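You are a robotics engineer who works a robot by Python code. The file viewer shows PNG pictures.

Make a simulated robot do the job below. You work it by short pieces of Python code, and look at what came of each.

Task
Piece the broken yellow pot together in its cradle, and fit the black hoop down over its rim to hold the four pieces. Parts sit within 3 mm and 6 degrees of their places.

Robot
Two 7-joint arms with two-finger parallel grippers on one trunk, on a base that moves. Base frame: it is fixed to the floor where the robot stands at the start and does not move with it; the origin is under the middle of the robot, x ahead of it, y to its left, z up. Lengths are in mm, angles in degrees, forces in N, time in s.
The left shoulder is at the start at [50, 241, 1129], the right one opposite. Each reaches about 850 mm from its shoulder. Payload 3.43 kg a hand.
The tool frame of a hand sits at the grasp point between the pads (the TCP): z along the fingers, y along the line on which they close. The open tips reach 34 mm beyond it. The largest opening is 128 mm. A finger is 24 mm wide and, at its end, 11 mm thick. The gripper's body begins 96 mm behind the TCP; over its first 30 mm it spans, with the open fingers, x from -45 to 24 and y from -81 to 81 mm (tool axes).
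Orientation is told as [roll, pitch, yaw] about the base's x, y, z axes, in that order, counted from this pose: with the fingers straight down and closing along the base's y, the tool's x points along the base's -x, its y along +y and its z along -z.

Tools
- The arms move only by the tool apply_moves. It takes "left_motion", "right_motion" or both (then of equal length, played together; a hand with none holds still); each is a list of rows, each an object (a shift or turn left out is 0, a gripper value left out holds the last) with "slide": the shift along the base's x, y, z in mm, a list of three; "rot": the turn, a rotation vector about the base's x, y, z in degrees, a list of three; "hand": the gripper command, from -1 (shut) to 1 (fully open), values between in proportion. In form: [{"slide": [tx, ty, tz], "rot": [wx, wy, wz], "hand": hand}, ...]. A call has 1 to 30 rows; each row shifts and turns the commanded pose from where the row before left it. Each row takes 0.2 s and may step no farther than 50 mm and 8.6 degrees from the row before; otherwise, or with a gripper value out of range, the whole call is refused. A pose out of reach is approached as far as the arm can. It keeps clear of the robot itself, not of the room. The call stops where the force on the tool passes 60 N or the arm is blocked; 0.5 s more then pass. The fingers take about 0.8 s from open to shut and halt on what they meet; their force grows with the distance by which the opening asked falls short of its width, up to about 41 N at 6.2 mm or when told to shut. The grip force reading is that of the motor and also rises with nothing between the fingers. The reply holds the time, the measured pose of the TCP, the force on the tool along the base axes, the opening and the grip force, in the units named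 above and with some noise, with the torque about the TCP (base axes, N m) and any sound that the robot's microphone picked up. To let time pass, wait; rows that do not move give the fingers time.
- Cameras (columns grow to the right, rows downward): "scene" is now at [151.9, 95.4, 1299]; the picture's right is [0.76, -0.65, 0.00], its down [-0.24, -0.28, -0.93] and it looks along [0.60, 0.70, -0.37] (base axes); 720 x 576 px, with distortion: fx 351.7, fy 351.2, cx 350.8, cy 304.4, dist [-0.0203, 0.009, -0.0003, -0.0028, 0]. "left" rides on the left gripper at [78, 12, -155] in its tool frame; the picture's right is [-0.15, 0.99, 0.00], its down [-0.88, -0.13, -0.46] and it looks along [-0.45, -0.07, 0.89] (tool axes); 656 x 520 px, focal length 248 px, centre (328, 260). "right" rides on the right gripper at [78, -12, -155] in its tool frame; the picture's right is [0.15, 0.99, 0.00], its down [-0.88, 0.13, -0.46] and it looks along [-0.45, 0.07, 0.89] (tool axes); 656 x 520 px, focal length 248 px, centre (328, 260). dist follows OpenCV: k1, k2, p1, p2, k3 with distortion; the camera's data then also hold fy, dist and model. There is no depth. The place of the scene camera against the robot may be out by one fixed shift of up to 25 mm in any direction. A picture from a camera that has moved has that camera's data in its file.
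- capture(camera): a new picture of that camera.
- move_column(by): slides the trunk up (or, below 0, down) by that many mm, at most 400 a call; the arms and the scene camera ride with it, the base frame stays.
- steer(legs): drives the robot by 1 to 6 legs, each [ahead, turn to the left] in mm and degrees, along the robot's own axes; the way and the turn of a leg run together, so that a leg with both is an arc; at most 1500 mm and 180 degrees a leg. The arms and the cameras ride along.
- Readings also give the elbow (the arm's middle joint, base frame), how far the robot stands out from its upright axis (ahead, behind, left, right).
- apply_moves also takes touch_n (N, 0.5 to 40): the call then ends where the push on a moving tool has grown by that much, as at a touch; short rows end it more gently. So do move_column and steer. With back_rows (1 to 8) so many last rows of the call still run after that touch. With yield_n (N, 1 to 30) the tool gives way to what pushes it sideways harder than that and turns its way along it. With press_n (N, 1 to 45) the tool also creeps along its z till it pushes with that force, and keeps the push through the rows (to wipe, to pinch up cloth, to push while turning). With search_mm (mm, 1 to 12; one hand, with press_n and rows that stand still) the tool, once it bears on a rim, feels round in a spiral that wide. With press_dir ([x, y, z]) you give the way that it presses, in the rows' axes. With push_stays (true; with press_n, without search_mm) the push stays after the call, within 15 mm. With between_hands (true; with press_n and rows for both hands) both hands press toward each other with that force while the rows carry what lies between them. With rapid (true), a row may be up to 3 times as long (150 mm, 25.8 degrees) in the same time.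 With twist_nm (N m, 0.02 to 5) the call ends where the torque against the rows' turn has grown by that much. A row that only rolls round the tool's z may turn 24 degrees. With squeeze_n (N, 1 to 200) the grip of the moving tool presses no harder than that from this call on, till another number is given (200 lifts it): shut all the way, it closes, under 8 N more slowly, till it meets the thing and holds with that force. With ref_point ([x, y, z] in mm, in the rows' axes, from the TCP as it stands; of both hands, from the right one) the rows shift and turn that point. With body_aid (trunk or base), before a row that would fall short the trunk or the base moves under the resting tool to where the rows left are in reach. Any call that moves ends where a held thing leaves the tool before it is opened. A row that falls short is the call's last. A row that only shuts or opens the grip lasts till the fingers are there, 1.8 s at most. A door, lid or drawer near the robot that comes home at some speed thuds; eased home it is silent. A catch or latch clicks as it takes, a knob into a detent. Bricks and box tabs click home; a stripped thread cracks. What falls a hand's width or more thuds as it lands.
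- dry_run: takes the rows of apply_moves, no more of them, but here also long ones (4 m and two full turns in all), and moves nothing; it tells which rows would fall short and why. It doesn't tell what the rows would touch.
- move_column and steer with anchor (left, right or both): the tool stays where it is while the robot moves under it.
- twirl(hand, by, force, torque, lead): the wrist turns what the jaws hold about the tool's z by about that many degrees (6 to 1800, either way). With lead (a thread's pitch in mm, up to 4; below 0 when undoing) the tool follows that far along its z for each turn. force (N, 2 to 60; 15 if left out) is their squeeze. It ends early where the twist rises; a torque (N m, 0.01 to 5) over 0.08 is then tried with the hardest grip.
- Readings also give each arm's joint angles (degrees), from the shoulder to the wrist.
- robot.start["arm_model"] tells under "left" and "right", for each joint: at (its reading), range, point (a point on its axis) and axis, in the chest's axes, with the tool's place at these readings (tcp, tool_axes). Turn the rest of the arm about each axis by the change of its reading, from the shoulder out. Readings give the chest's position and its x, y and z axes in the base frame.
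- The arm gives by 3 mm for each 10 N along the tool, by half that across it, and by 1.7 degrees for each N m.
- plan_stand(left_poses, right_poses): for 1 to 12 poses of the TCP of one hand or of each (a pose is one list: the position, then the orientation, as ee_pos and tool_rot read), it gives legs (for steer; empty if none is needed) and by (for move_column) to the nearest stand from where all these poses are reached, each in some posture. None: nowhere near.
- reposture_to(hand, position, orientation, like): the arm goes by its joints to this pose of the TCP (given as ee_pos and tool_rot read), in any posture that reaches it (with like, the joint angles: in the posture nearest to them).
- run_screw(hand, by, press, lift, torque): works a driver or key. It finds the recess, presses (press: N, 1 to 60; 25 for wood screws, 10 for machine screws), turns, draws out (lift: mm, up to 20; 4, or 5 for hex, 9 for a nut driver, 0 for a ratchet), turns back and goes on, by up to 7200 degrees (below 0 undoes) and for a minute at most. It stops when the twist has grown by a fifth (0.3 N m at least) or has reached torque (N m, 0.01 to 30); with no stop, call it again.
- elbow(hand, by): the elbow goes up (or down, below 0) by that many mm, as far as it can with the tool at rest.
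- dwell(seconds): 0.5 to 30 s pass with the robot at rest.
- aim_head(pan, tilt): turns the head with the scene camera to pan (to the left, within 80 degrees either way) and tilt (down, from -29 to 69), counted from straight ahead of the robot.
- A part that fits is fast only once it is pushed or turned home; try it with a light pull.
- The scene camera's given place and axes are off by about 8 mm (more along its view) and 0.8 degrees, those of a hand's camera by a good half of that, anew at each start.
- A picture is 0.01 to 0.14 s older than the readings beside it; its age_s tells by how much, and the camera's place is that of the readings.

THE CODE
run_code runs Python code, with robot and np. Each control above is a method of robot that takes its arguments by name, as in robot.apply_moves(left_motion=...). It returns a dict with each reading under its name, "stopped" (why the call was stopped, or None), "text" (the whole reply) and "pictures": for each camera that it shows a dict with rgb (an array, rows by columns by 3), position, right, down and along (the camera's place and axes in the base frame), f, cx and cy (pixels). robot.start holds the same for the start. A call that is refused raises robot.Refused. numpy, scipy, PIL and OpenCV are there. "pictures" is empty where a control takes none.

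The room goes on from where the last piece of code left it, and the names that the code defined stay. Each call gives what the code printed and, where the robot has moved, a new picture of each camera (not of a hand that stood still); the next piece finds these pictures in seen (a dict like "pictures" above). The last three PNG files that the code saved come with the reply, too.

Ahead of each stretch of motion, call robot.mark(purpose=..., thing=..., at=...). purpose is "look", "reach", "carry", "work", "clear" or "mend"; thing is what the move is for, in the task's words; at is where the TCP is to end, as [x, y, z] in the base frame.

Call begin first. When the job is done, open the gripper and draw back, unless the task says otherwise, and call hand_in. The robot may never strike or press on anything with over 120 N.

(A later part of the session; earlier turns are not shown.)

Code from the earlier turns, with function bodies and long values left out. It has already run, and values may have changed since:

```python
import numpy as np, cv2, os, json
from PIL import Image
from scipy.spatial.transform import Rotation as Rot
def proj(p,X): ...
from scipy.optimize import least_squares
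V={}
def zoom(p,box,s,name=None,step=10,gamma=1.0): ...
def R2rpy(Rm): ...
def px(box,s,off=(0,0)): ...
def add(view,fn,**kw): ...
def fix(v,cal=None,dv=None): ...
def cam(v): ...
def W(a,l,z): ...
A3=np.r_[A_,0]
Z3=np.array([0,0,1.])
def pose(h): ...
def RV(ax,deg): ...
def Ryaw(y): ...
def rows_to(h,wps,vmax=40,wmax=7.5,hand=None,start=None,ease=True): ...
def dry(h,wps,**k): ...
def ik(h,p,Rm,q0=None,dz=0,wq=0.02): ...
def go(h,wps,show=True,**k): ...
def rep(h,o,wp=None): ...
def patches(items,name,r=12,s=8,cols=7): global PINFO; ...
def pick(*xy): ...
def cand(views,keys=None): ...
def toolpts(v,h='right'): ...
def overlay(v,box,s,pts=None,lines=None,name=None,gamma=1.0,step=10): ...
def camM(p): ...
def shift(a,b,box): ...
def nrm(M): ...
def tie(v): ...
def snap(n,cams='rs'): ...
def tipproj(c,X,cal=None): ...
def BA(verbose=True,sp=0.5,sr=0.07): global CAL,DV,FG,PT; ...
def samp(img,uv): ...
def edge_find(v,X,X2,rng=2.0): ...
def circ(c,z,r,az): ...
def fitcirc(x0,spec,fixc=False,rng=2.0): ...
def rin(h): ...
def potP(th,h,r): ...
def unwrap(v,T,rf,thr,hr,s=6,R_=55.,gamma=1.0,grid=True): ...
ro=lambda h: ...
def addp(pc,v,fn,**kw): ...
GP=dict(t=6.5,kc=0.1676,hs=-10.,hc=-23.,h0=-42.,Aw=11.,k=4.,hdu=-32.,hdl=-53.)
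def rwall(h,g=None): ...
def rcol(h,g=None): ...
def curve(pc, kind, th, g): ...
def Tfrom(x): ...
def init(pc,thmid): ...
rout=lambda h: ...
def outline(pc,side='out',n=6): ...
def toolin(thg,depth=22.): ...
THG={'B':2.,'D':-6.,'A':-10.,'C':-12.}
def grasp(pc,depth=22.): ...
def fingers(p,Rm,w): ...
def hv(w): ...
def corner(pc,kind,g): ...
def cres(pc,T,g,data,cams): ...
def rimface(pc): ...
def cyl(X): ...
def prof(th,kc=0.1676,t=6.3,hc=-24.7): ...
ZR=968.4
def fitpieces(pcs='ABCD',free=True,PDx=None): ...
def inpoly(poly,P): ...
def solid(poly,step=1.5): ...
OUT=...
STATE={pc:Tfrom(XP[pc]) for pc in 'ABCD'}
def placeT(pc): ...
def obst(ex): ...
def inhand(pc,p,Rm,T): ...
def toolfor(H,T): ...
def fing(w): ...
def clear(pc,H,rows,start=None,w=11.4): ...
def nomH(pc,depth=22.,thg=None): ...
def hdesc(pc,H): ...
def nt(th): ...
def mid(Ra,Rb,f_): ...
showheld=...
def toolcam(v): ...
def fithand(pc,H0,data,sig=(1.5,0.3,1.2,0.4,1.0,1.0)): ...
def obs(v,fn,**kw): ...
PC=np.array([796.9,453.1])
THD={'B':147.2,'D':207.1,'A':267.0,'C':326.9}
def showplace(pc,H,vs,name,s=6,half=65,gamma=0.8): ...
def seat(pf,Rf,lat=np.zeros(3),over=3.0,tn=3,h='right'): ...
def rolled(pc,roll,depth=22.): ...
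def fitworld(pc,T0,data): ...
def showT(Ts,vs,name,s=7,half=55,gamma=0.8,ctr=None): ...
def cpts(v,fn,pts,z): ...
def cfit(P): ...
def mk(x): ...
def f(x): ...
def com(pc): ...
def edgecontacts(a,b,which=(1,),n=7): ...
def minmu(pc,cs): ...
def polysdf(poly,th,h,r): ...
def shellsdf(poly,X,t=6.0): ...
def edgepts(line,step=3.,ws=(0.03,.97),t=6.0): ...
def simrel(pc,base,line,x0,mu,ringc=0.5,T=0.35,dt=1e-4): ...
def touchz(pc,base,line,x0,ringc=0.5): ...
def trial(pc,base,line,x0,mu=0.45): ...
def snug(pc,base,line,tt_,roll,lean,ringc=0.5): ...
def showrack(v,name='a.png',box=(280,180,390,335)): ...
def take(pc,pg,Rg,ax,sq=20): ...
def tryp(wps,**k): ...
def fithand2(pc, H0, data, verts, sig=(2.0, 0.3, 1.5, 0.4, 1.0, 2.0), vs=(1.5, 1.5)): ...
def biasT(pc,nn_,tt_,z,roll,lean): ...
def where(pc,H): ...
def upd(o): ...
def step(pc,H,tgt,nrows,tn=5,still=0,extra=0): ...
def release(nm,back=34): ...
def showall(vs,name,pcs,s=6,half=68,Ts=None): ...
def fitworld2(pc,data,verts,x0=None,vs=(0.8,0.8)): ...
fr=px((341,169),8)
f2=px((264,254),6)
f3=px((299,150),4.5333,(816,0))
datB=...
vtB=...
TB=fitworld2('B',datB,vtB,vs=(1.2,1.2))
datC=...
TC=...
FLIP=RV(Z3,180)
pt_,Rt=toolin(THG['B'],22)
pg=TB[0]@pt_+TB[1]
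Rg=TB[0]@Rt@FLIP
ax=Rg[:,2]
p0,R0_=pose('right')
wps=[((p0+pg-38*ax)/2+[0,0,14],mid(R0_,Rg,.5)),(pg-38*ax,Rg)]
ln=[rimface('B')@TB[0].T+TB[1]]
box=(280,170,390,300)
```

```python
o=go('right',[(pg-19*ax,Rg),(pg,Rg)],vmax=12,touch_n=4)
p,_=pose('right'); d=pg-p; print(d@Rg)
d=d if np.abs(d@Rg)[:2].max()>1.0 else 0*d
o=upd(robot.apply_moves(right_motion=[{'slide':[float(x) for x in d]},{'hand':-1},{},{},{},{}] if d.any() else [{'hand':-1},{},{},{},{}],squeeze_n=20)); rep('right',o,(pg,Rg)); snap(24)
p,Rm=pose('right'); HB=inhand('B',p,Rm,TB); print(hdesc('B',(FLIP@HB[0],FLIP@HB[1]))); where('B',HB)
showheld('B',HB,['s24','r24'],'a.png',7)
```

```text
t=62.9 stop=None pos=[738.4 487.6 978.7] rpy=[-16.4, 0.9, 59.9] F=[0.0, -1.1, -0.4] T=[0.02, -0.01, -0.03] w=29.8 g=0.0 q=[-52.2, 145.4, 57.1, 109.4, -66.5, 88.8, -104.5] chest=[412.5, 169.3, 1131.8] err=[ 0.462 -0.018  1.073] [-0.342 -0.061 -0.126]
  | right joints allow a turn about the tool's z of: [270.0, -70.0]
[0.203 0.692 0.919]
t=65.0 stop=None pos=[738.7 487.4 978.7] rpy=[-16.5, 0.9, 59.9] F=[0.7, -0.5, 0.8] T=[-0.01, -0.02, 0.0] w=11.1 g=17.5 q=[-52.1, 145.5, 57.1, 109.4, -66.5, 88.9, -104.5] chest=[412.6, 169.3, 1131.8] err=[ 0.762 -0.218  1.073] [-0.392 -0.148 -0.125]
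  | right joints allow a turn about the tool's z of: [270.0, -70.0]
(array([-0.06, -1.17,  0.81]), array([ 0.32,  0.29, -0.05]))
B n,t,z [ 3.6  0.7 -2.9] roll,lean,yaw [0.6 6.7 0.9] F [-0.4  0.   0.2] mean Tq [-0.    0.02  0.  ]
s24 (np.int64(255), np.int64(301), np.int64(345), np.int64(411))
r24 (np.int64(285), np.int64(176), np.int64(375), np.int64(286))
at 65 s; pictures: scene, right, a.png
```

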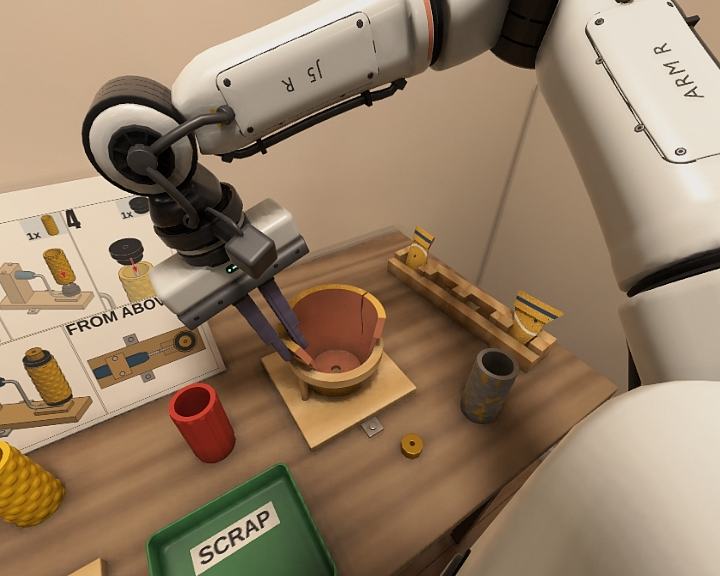

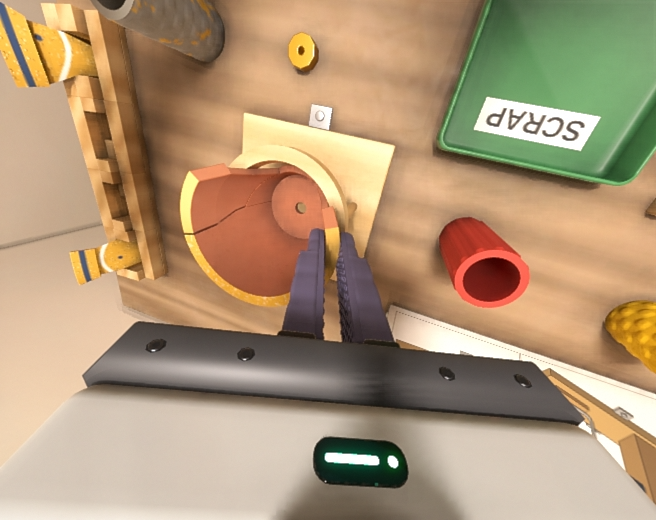

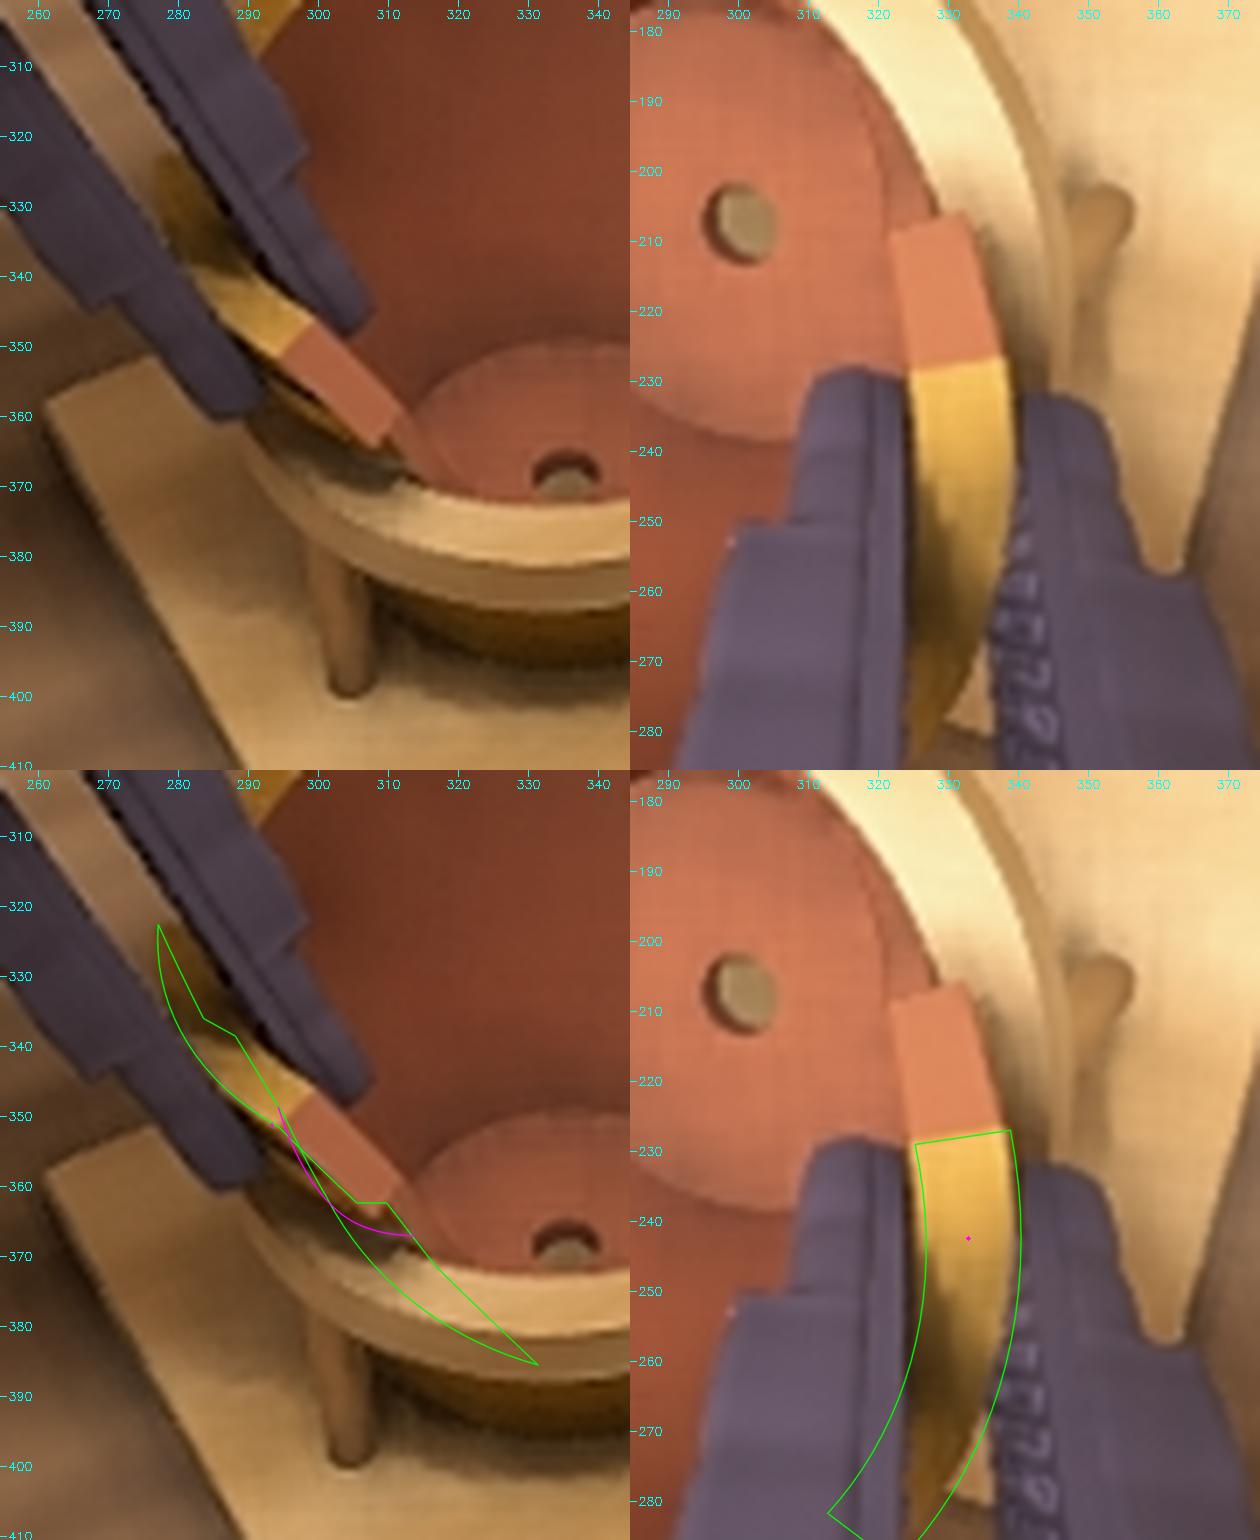

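```python
_toolcam=toolcam; FL=False
def toolcam(v):
    c=_toolcam(v)
    if FL:
        for k in('position','right','down','along'): c[k]=FLIP@c[k]
    return c
fr=px((285,176),7,(630,0)); fs=px((255,301),7)
FL=True
Hf=fithand2('B',(FLIP@HB[0],FLIP@HB[1]),obs('r24',fr,cR=[(1006,357)],iR=[(909,373)])+obs('s24',fs,cR=[(278,359)],iR=[(316,322)]),[('r24',6,'c',fr(965,211)),('r24',6,'i',fr(891,235)),('s24',6,'c',fs(376,447)),('s24',6,'i',fs(406,407))],sig=(0.7,0.3,0.7,0.4,0.5,1.0),vs=(.8,.8))
FL=False; HB=(FLIP@Hf[0],FLIP@Hf[1]); x=where('B',HB)
p,Rm=pose('right')
wps=[(p+[0,0,4.5],Rm),toolfor(HB,biasT('B',-1.3,1.3,5,0.3,-1))]
rows=rows_to('right',wps[:1],vmax=2.5,ease=False)+rows_to('right',wps[1:],start=wps[0],vmax=2.5,wmax=2,ease=False)
clear('B',HB,rows)
o=upd(robot.apply_moves(right_motion=rows,touch_n=6)); rep('right',o,wps[-1]); where('B',HB); snap(25); showplace('B',HB,['s25','r25'],'a.png')
```

```text
B before [-0.06 -1.17  0.81  0.32  0.29 -0.05] after [-0.04 -0.3   1.11 -0.12  0.37  0.94] +- [0.32 0.29 0.59 0.37 0.47 0.73] rms 0.37
  vertex 6 [ 32. -25.] abs 179.2
B n,t,z [ 2.7  0.7 -3. ] roll,lean,yaw [ 0.3  7.1 -0.1] F [-0.4  0.   0.2] mean Tq [-0.    0.02  0.  ]
[[  0.2   0.6   0.6   0.7   0.8   0.9   1.    1.1   1.2   1.1   1.    0.8   0.6   0.3]
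 [ 10.7  11.   11.3  11.6  11.6  11.6  11.6  11.6  11.6  11.6  11.7  11.7  11.8  11.9]
 [882.5 883.6 884.7 885.8 885.7 885.5 885.4 885.3 885.2 885.2 885.1 885.1 885.1 885. ]]
t=66.9 stop=None pos=[744.9 485.  986.6] rpy=[-8.2, 0.9, 60.0] F=[0.5, 0.0, -0.2] T=[0.01, 0.0, 0.02] w=11.1 g=17.6 q=[-50.1, 137.1, 57.9, 112.4, -66.3, 85.6, -107.9] chest=[412.4, 169.5, 1131.8] err=[-0.014  2.036 -0.785] [ 0.008  0.208 -0.086]
  | right joints allow a turn about the tool's z of: [280.0, -60.0]
B n,t,z [-0.2 -0.4  4.2] roll,lean,yaw [ 0.4 -1.2 -0.1] F [-0.4 -0.3 -0.2]  Tq [-0.01 -0.01  0.02]
s25 (268, 264, 398, 394)
r25 (203, 161, 333, 291)
at 67 s; pictures: scene, right, a.png
```

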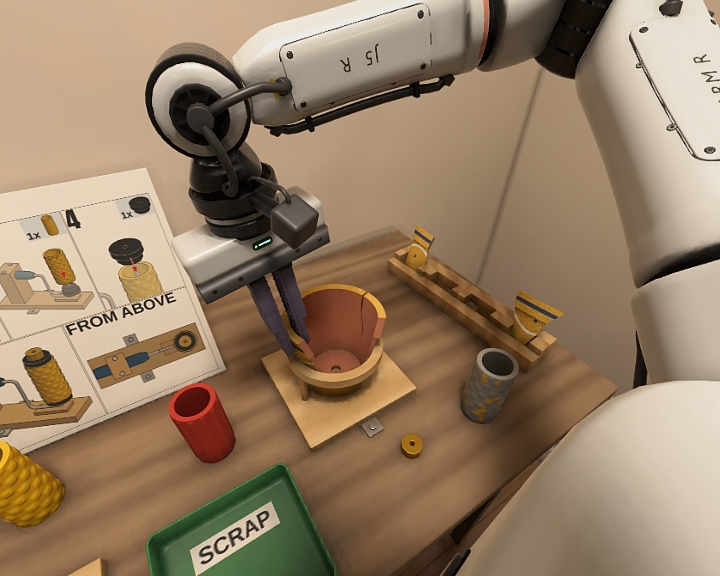

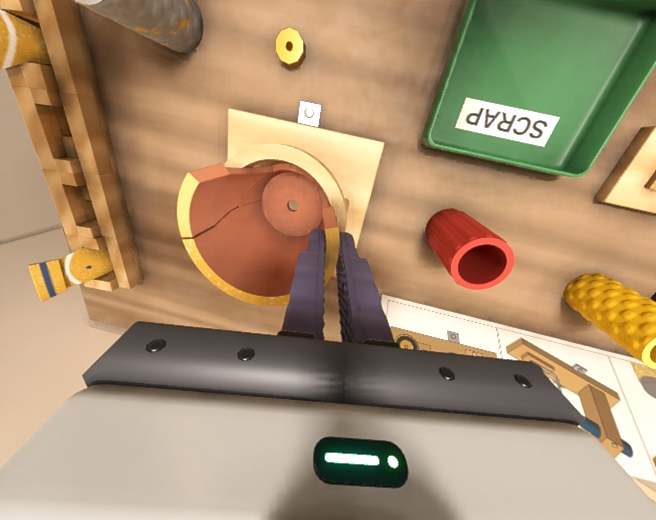

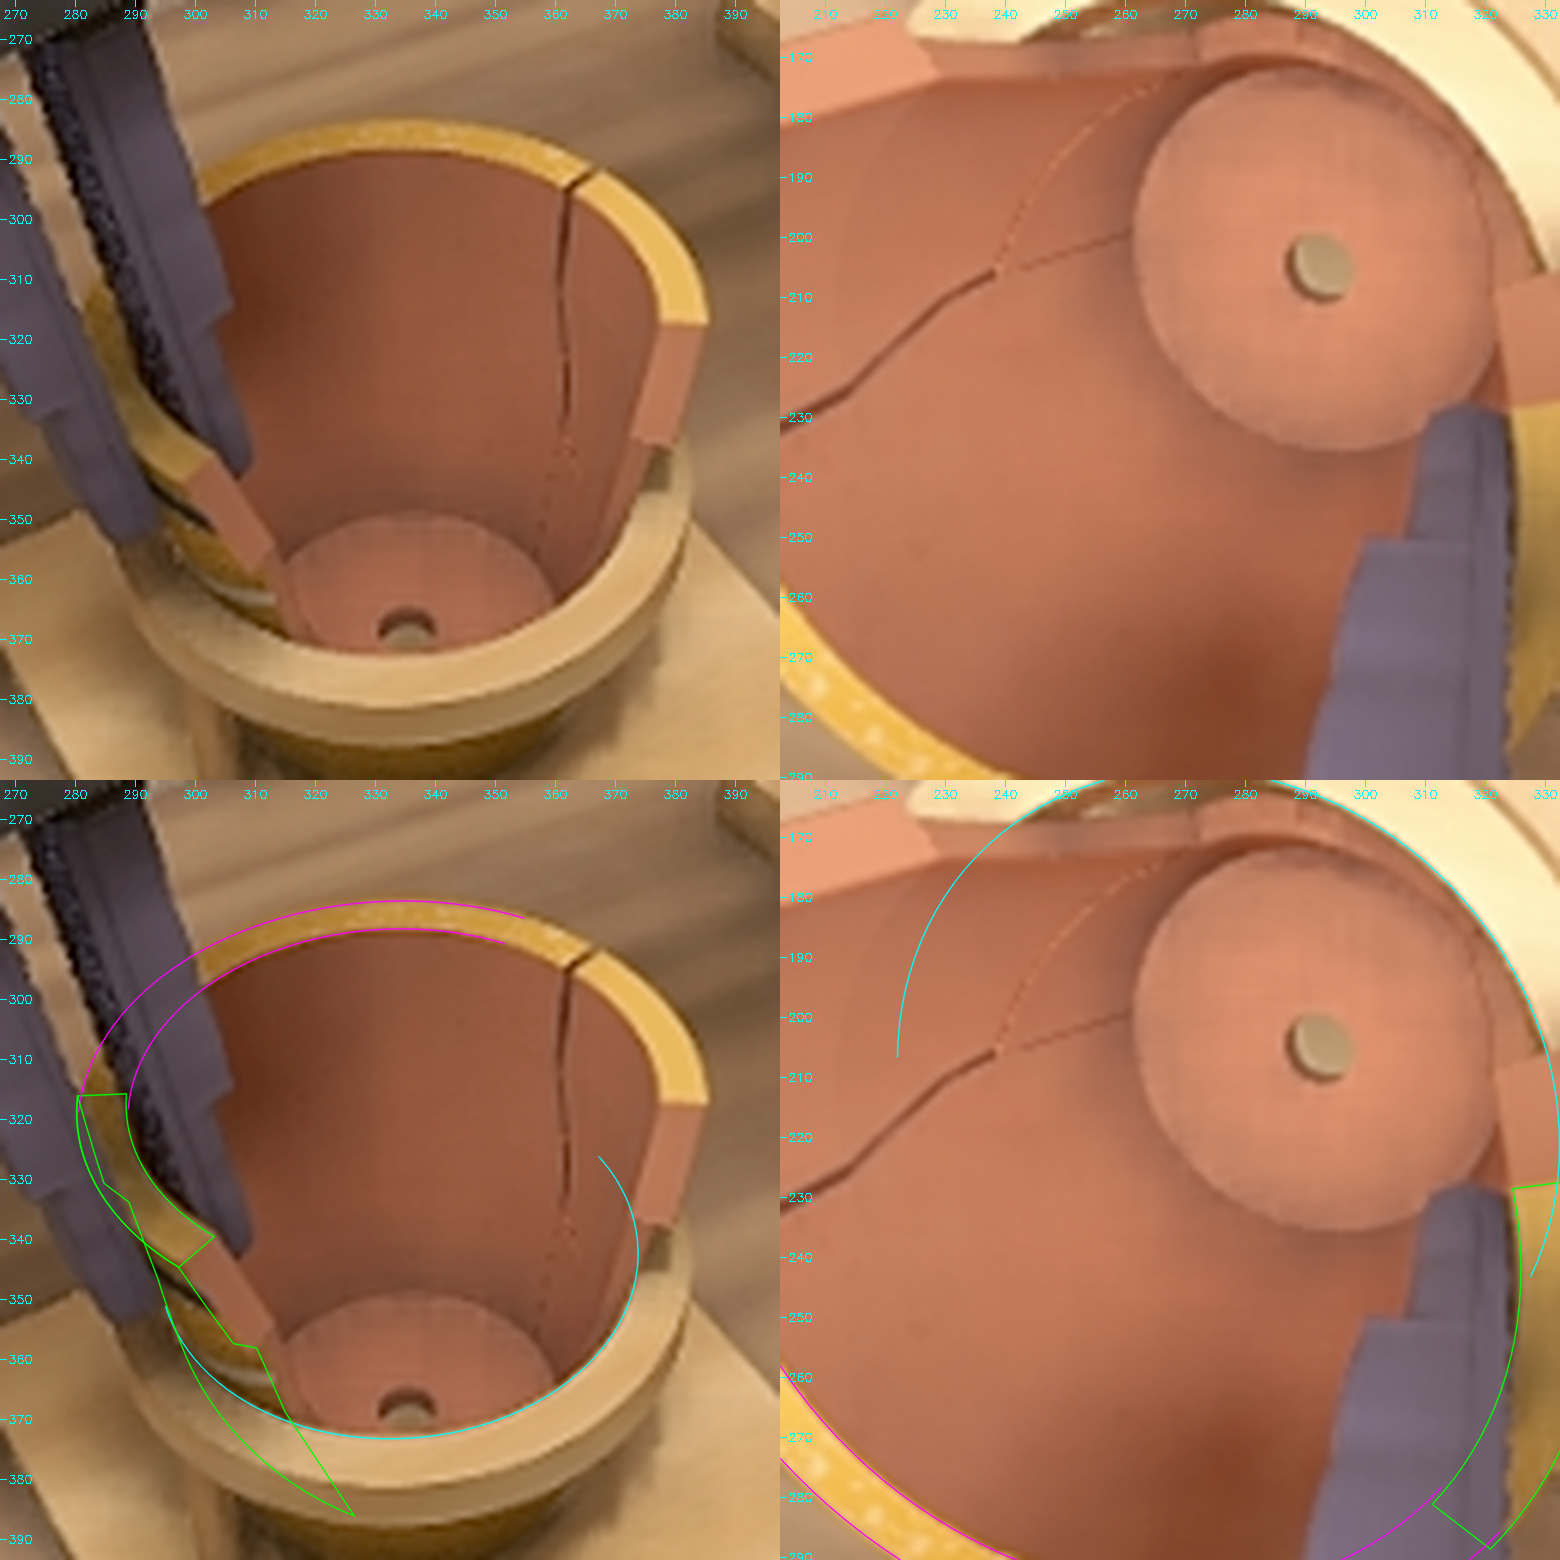

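```python
o=step('B',HB,(-0.6,0.9,2.0,0.3,-1.3),2)
if not o['stopped']: o=step('B',HB,(-0.5,0.9,0.0,0.3,-1.3),2,extra=4,tn=6,still=3)
snap(26); showplace('B',HB,['s26','r26'],'a.png')
```

```text
t 67.6 None
B n,t,z [-2.6  1.5  2.3] roll,lean,yaw [ 0.4 -1.2 -0.1] F [-0.5 -0.1  0.1]  Tq [-0.02 -0.02 -0.01]
t 69.1 stopped in row 5 (right hand): the force on the tool changed by as much as was asked; the commanded pose now lies on the row's line, as far along as the tool got
B n,t,z [-0.4 -0.1  0.4] roll,lean,yaw [-0.  -0.8 -0.1] F [-2.9 -0.2  0.6]  Tq [-0.05  0.22  0.05]
s26 (268, 264, 398, 394)
r26 (202, 163, 332, 293)
at 69 s; pictures: scene, right, a.png
```

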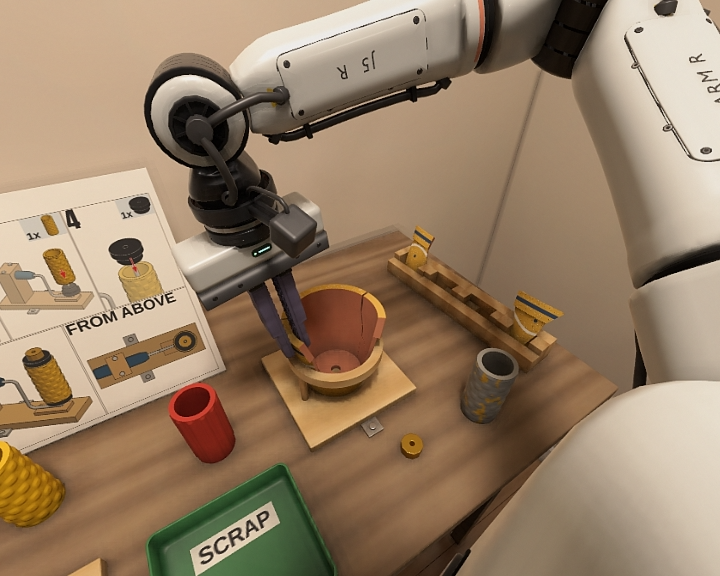

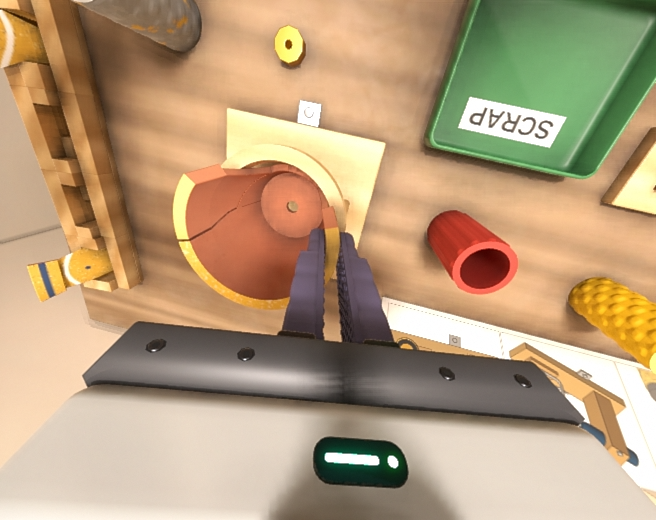

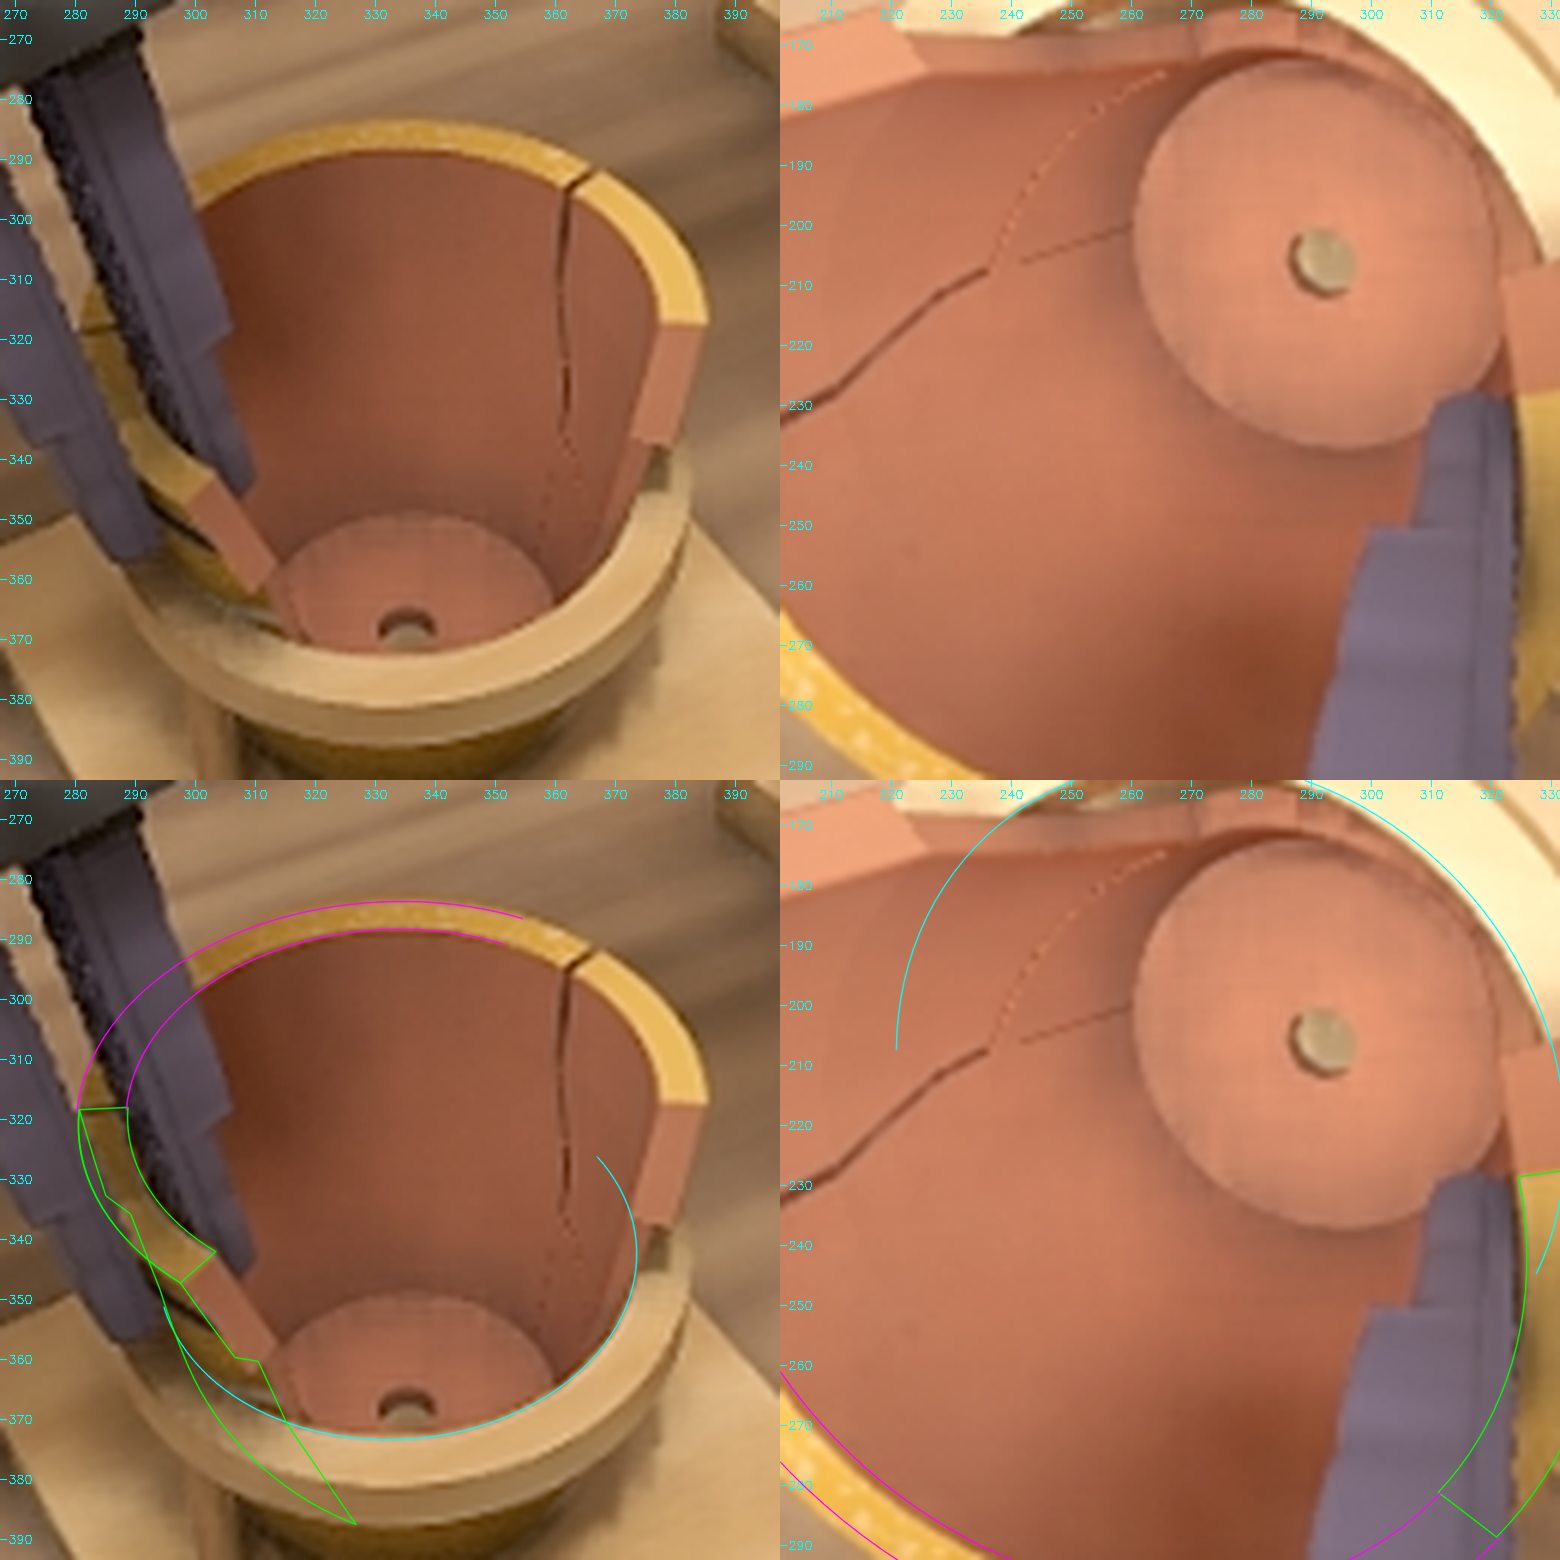

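```python
n,t=nt(THD['B']+THG['B'])
d=(0.8*t-0.2*n+np.array([0,0,-2.7]))/3
o=upd(robot.apply_moves(right_motion=[{'slide':[float(x) for x in d]}]*3+[{}]*4)); where('B',HB); snap(27)
print(shift(V['s26'],V['s27'],(294,338,316,364)),shift(V['s26'],V['s27'],(340,280,390,340)))
```

```text
B n,t,z [-0.2  0.1  0. ] roll,lean,yaw [ 0.1 -0.7  0.1] F [-3.9 -1.7  4.6] mean Tq [-0.03  0.42  0.06]
[-0.079  0.176] [-0.049  0.014]
at 71 s; pictures: scene
```

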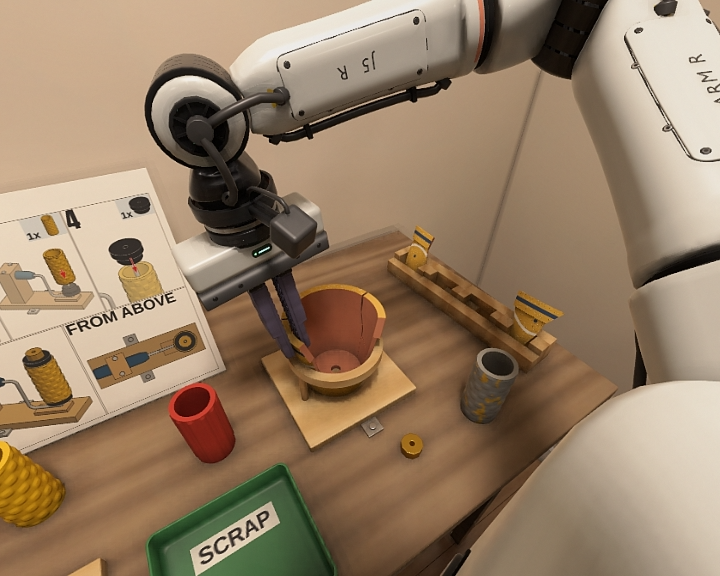

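```python
release("first pot piece"); snap(28); showall(['s28','r28'],'a.png','BC')
```

```text
t=73.0 stop=None pos=[ 739.   487.5 1012.5] rpy=[-8.1, 0.6, 60.2] F=[0.5, 0.3, 0.5] T=[-0.01, -0.02, 0.0] w=30.1 g=0.0 q=[-47.4, 138.7, 59.1, 110.5, -63.1, 87.9, -108.8] chest=[412.5, 169.3, 1131.8]
  | right joints allow a turn about the tool's z of: [280.0, -70.0]
s28 (265, 254, 401, 390) 6.0
r28 (176, 131, 356, 311) 4.533333333333333
at 73 s; pictures: scene, right, a.png
```

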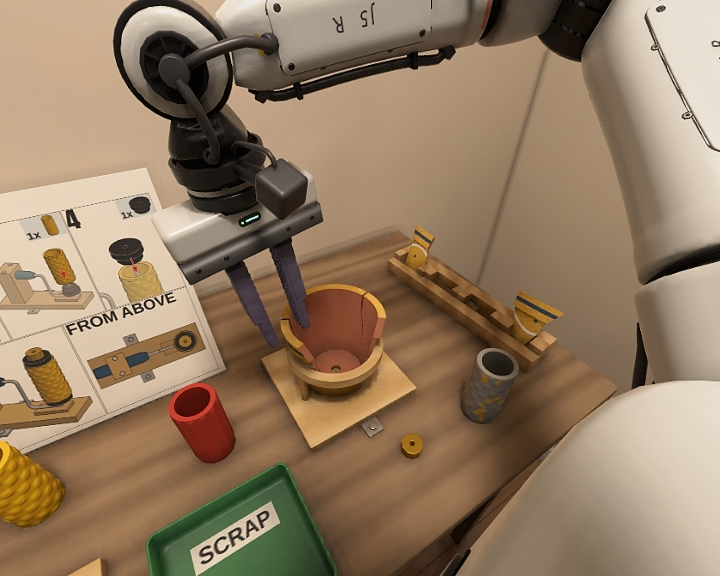

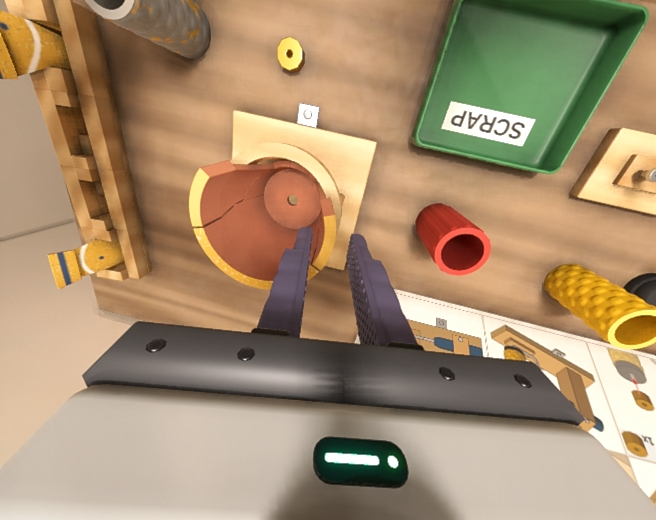

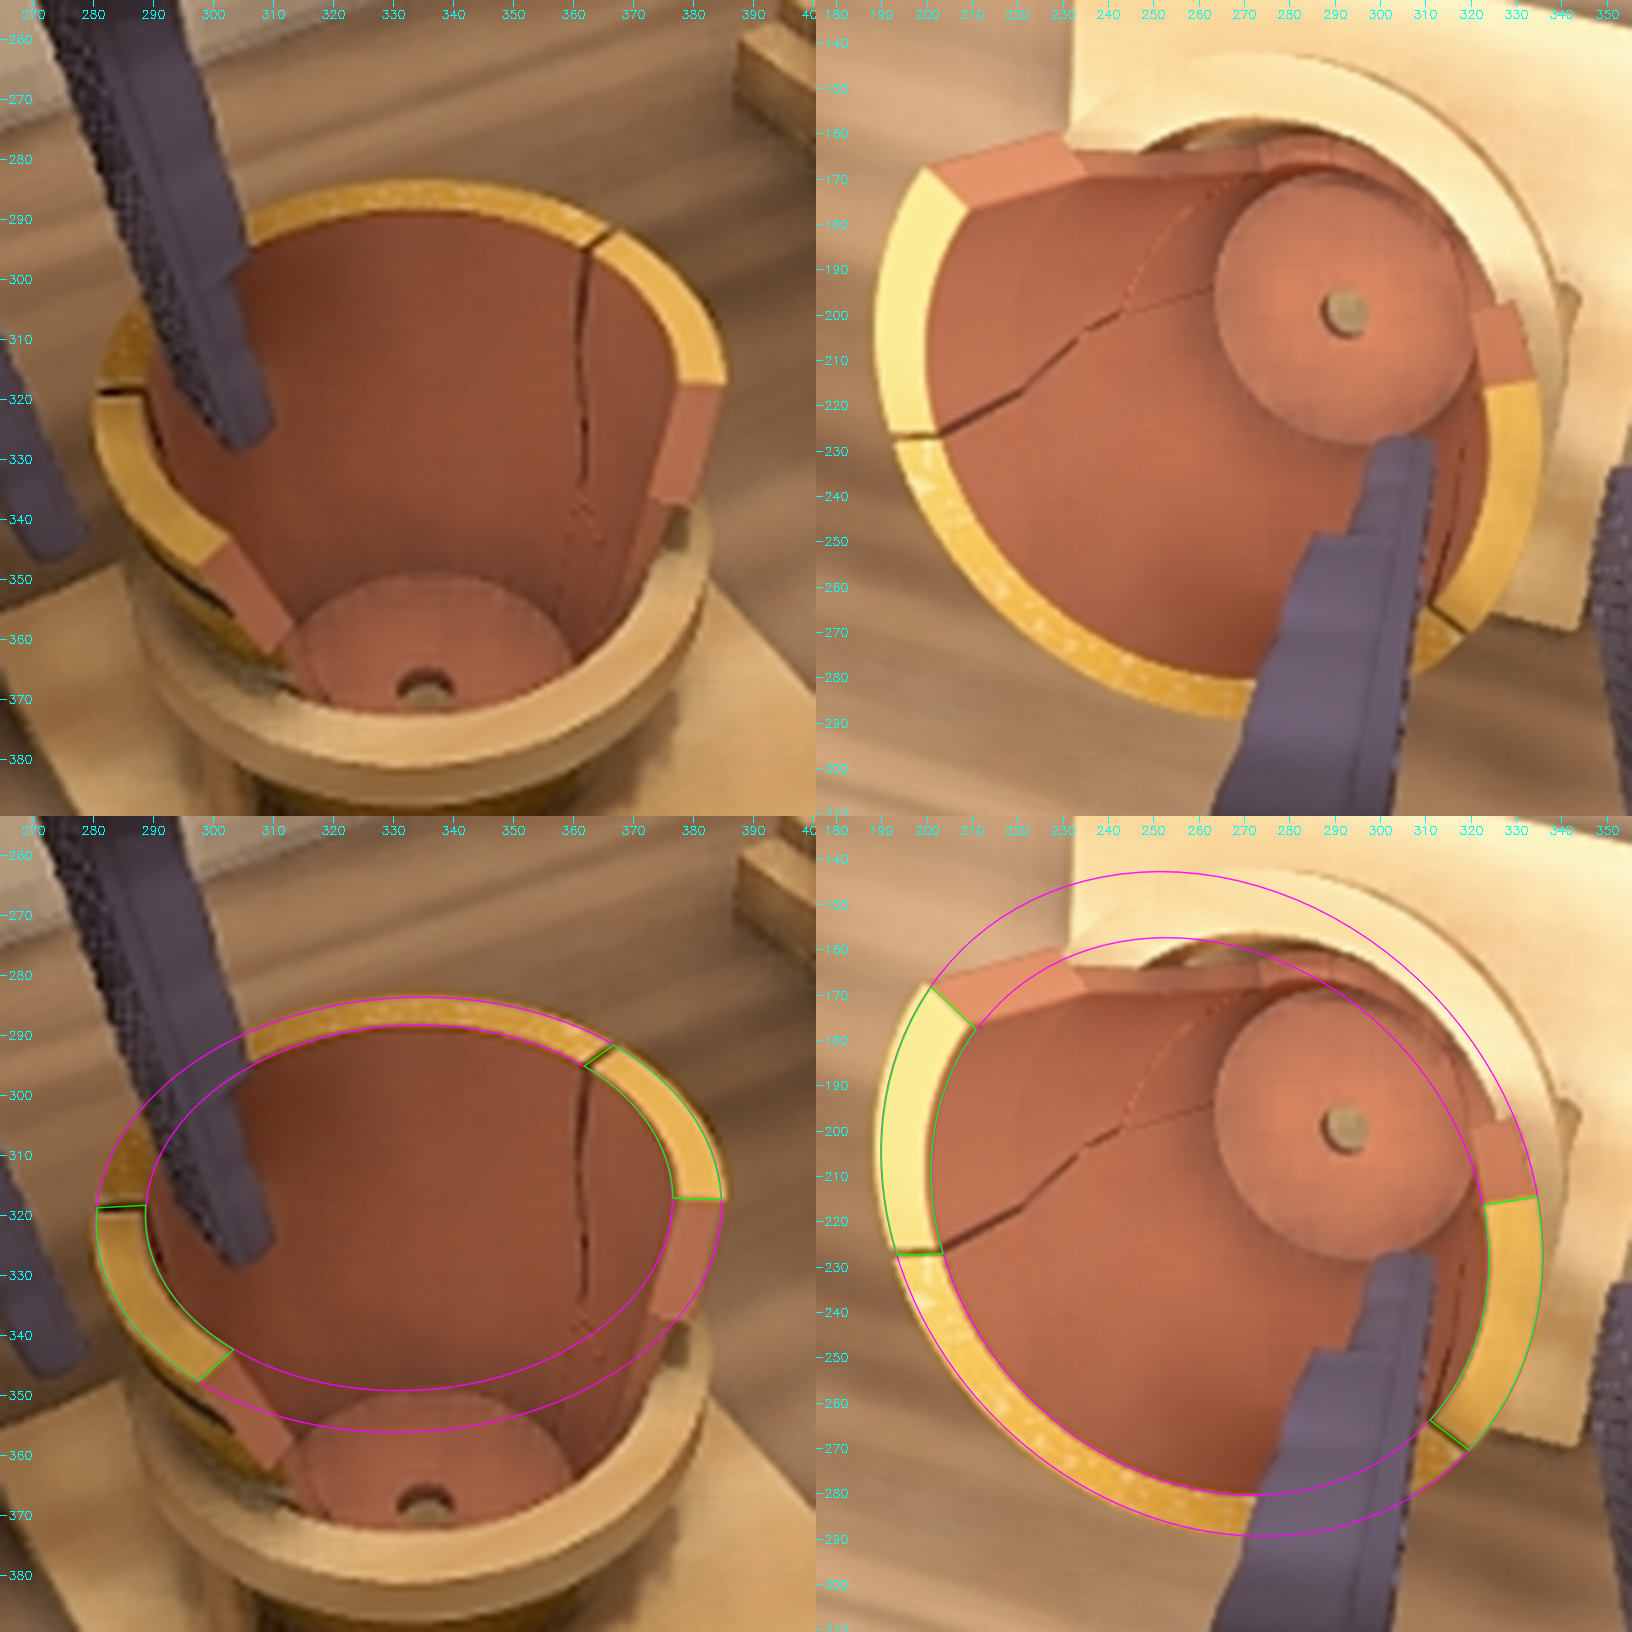

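```python
STATE['B']=biasT('B',0.4,0.4,-0.5,0,0.3); STATE['C']=biasT('C',1.1,-0.5,-0.6,0,1.2)
THG['D']=-2.; pg,Rg,ax=rolled('D',2); p0,R0_=pose('right')
wps=[(W(825,-440,1035),Ryaw(15)),(W(870,-600,1020),RV(A3,8)@Ryaw(-55)),(W(930,-705,985),mid(Ryaw(-55),Rg,.85)),(pg-34*ax,Rg)]
rows=rows_to('right',wps,wmax=8.2); clear('x',None,rows,w=30)
txt=robot.dry_run(right_motion=rows)['text']; print(len(rows),txt)
if 'every row' in txt:
    robot.mark(purpose="reach",thing="third pot piece",at=[float(x) for x in pg])
    o=go('right',wps,wmax=8.2); snap(29); showrack('r29')
```

```text
[[  0.    0.    0.    0.    0.    0.    0.    0.    0.    0.    0.    0.    0.    0.    0.    0.    0.    0.    0.    0.    0.    0.    0.    0.    0.    0.
    0.    0.    0.    0.    0.    0.    0.    0.    0.    0.    0.    0.    0.    0.    0.    0.    0.    0.    0.    0.    0.    0. ]
 [ 13.5  13.3  15.1  17.6  19.8  22.6  24.8  28.2  31.3  34.1  35.5  35.9  34.7  33.3  31.9  31.4  30.8  30.6  30.5  30.9  32.8  36.7  41.7  47.3  53.4  60.1
   66.7  73.8  80.7  87.9  94.3 100.2  92.8  85.6  78.6  71.8  64.8  58.   50.8  43.8  36.1  28.3  19.9  13.5  12.3  12.8  13.8  15.2]
 [  0.    0.    0.    0.    0.    0.    0.    0.    0.    0.    0.    0.    0.    0.    0.    0.    0.    0.    0.    0.    0.    0.    0.    0.    0.    0.
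    0.    0.    0.    0.    0.    0.    0.    0.    0.    0.    0.    0.    0.    0.    0.    0.    0.    0.    0.    0.    0.    0. ]]
24 every row is in reach
t=78.3 stop=None pos=[1130.5  404.   969.7] rpy=[-29.5, 4.4, -121.4] F=[0.6, 0.3, -0.2] T=[-0.01, 0.0, -0.01] w=30.1 g=0.0 q=[-59.3, 111.9, 38.5, 34.3, -36.6, 95.6, -25.4] chest=[412.5, 169.4, 1131.4] err=[ 0.122  0.118 -0.08 ] [-0.285 -0.272  0.264]
  | right joints allow a turn about the tool's z of: [210.0, -150.0]
at 78 s; pictures: scene, right, a.png
```

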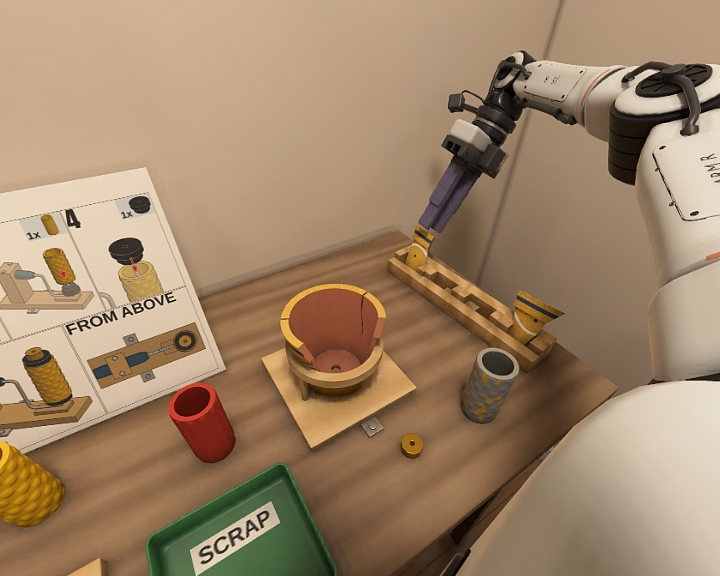

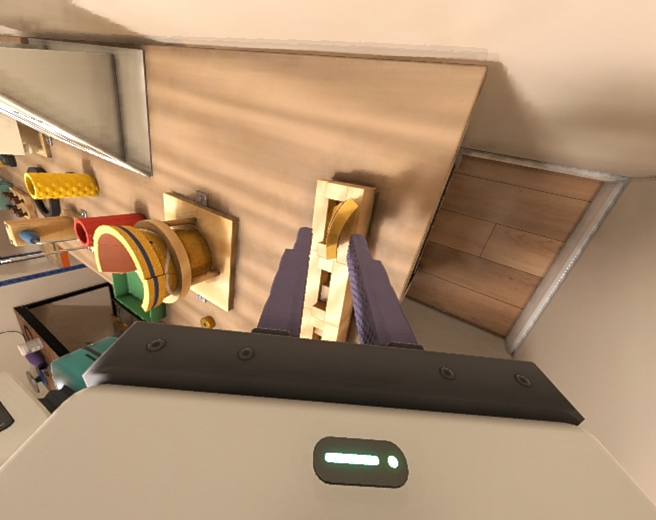

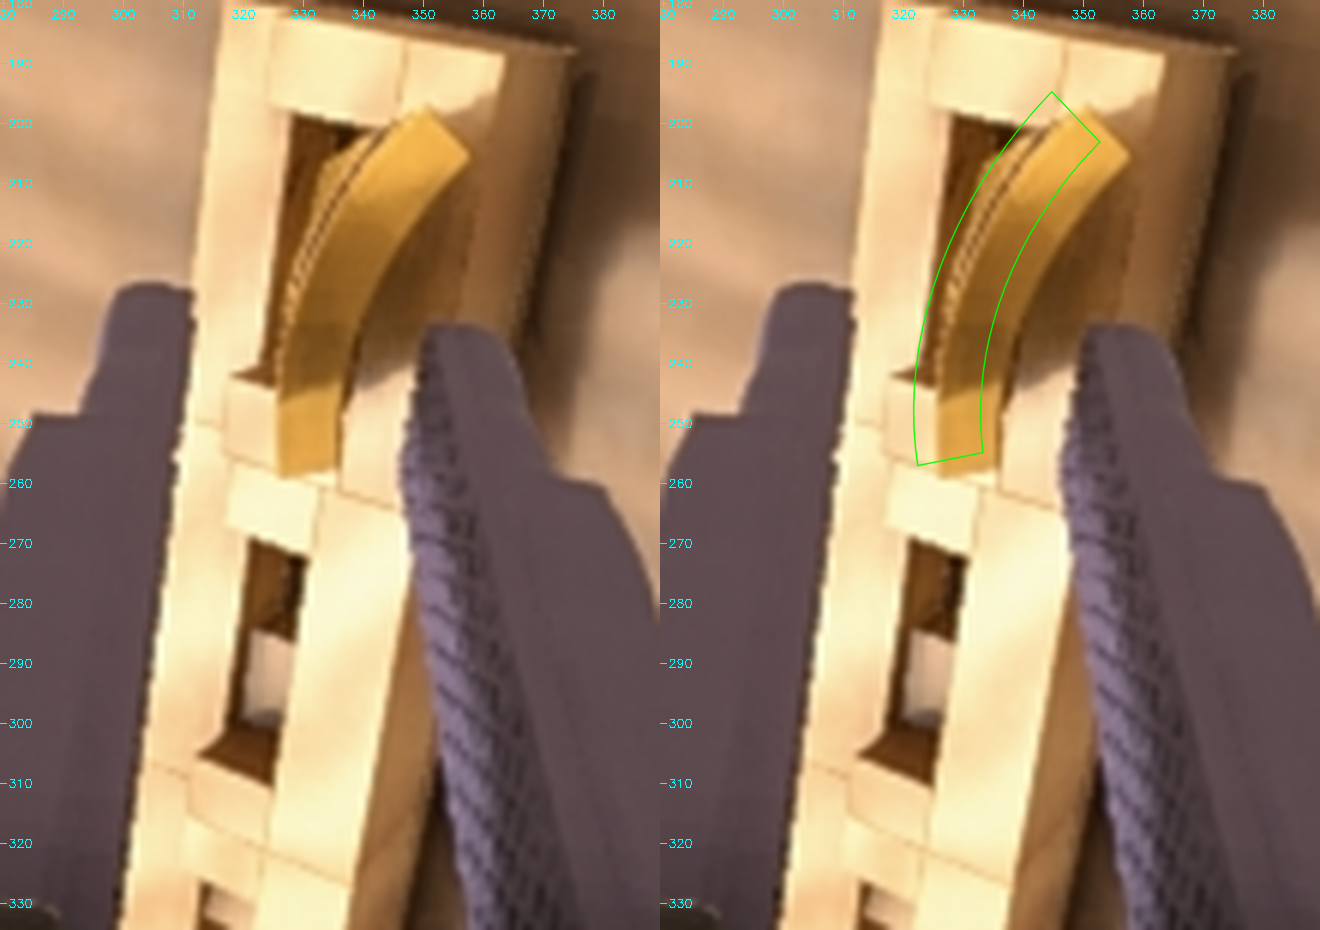

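```python
o=upd(robot.dwell(seconds=0.5)); rep('right',o,(pg-34*ax,Rg)); snap(30); showrack('r30')
for v in('r14','r29','r30'): print(v,(V[v]['given']['position']-V[v]['position']).round(1),Rot.from_matrix(camM(V[v]['given'])@camM(V[v]).T).as_rotvec(degrees=True).round(2),V[v]['st']['right_ee_pos'],V[v]['st']['right_tool_rot'])
print(shift(V['r29'],V['r30'],(312,175,380,232)))
patches(cand(['r14','r30'],['bBL','bBR','bFR','brass','railF','sideF','rimLi']),'b.png')
```

```text
t=78.8 stop=None pos=[1130.6  404.1  969.7] rpy=[-29.3, 4.5, -121.2] F=[0.1, -0.1, -0.4] T=[0.02, -0.01, 0.0] w=30.1 g=0.0 q=[-59.0, 111.8, 38.5, 34.6, -36.9, 95.5, -25.3] chest=[412.5, 169.3, 1131.4] err=[ 0.222  0.218 -0.08 ] [-0.303 -0.495  0.448]
r14 [ 1.  -0.4  0. ] [-0.09 -0.22 -0.03] [1131.5, 406.4, 969.4] [-30.5, 3.7, -122.5]
r29 [ 0.4 -0.7 -0.4] [0.04 0.07 0.1 ] [1130.5, 404.0, 969.7] [-29.5, 4.4, -121.4]
r30 [ 0.7 -1.4 -1.1] [ 0.03 -0.01 -0.06] [1130.6, 404.1, 969.7] [-29.3, 4.5, -121.2]
[-0.643  0.075]
at 79 s; pictures: scene, a.png, b.png
```

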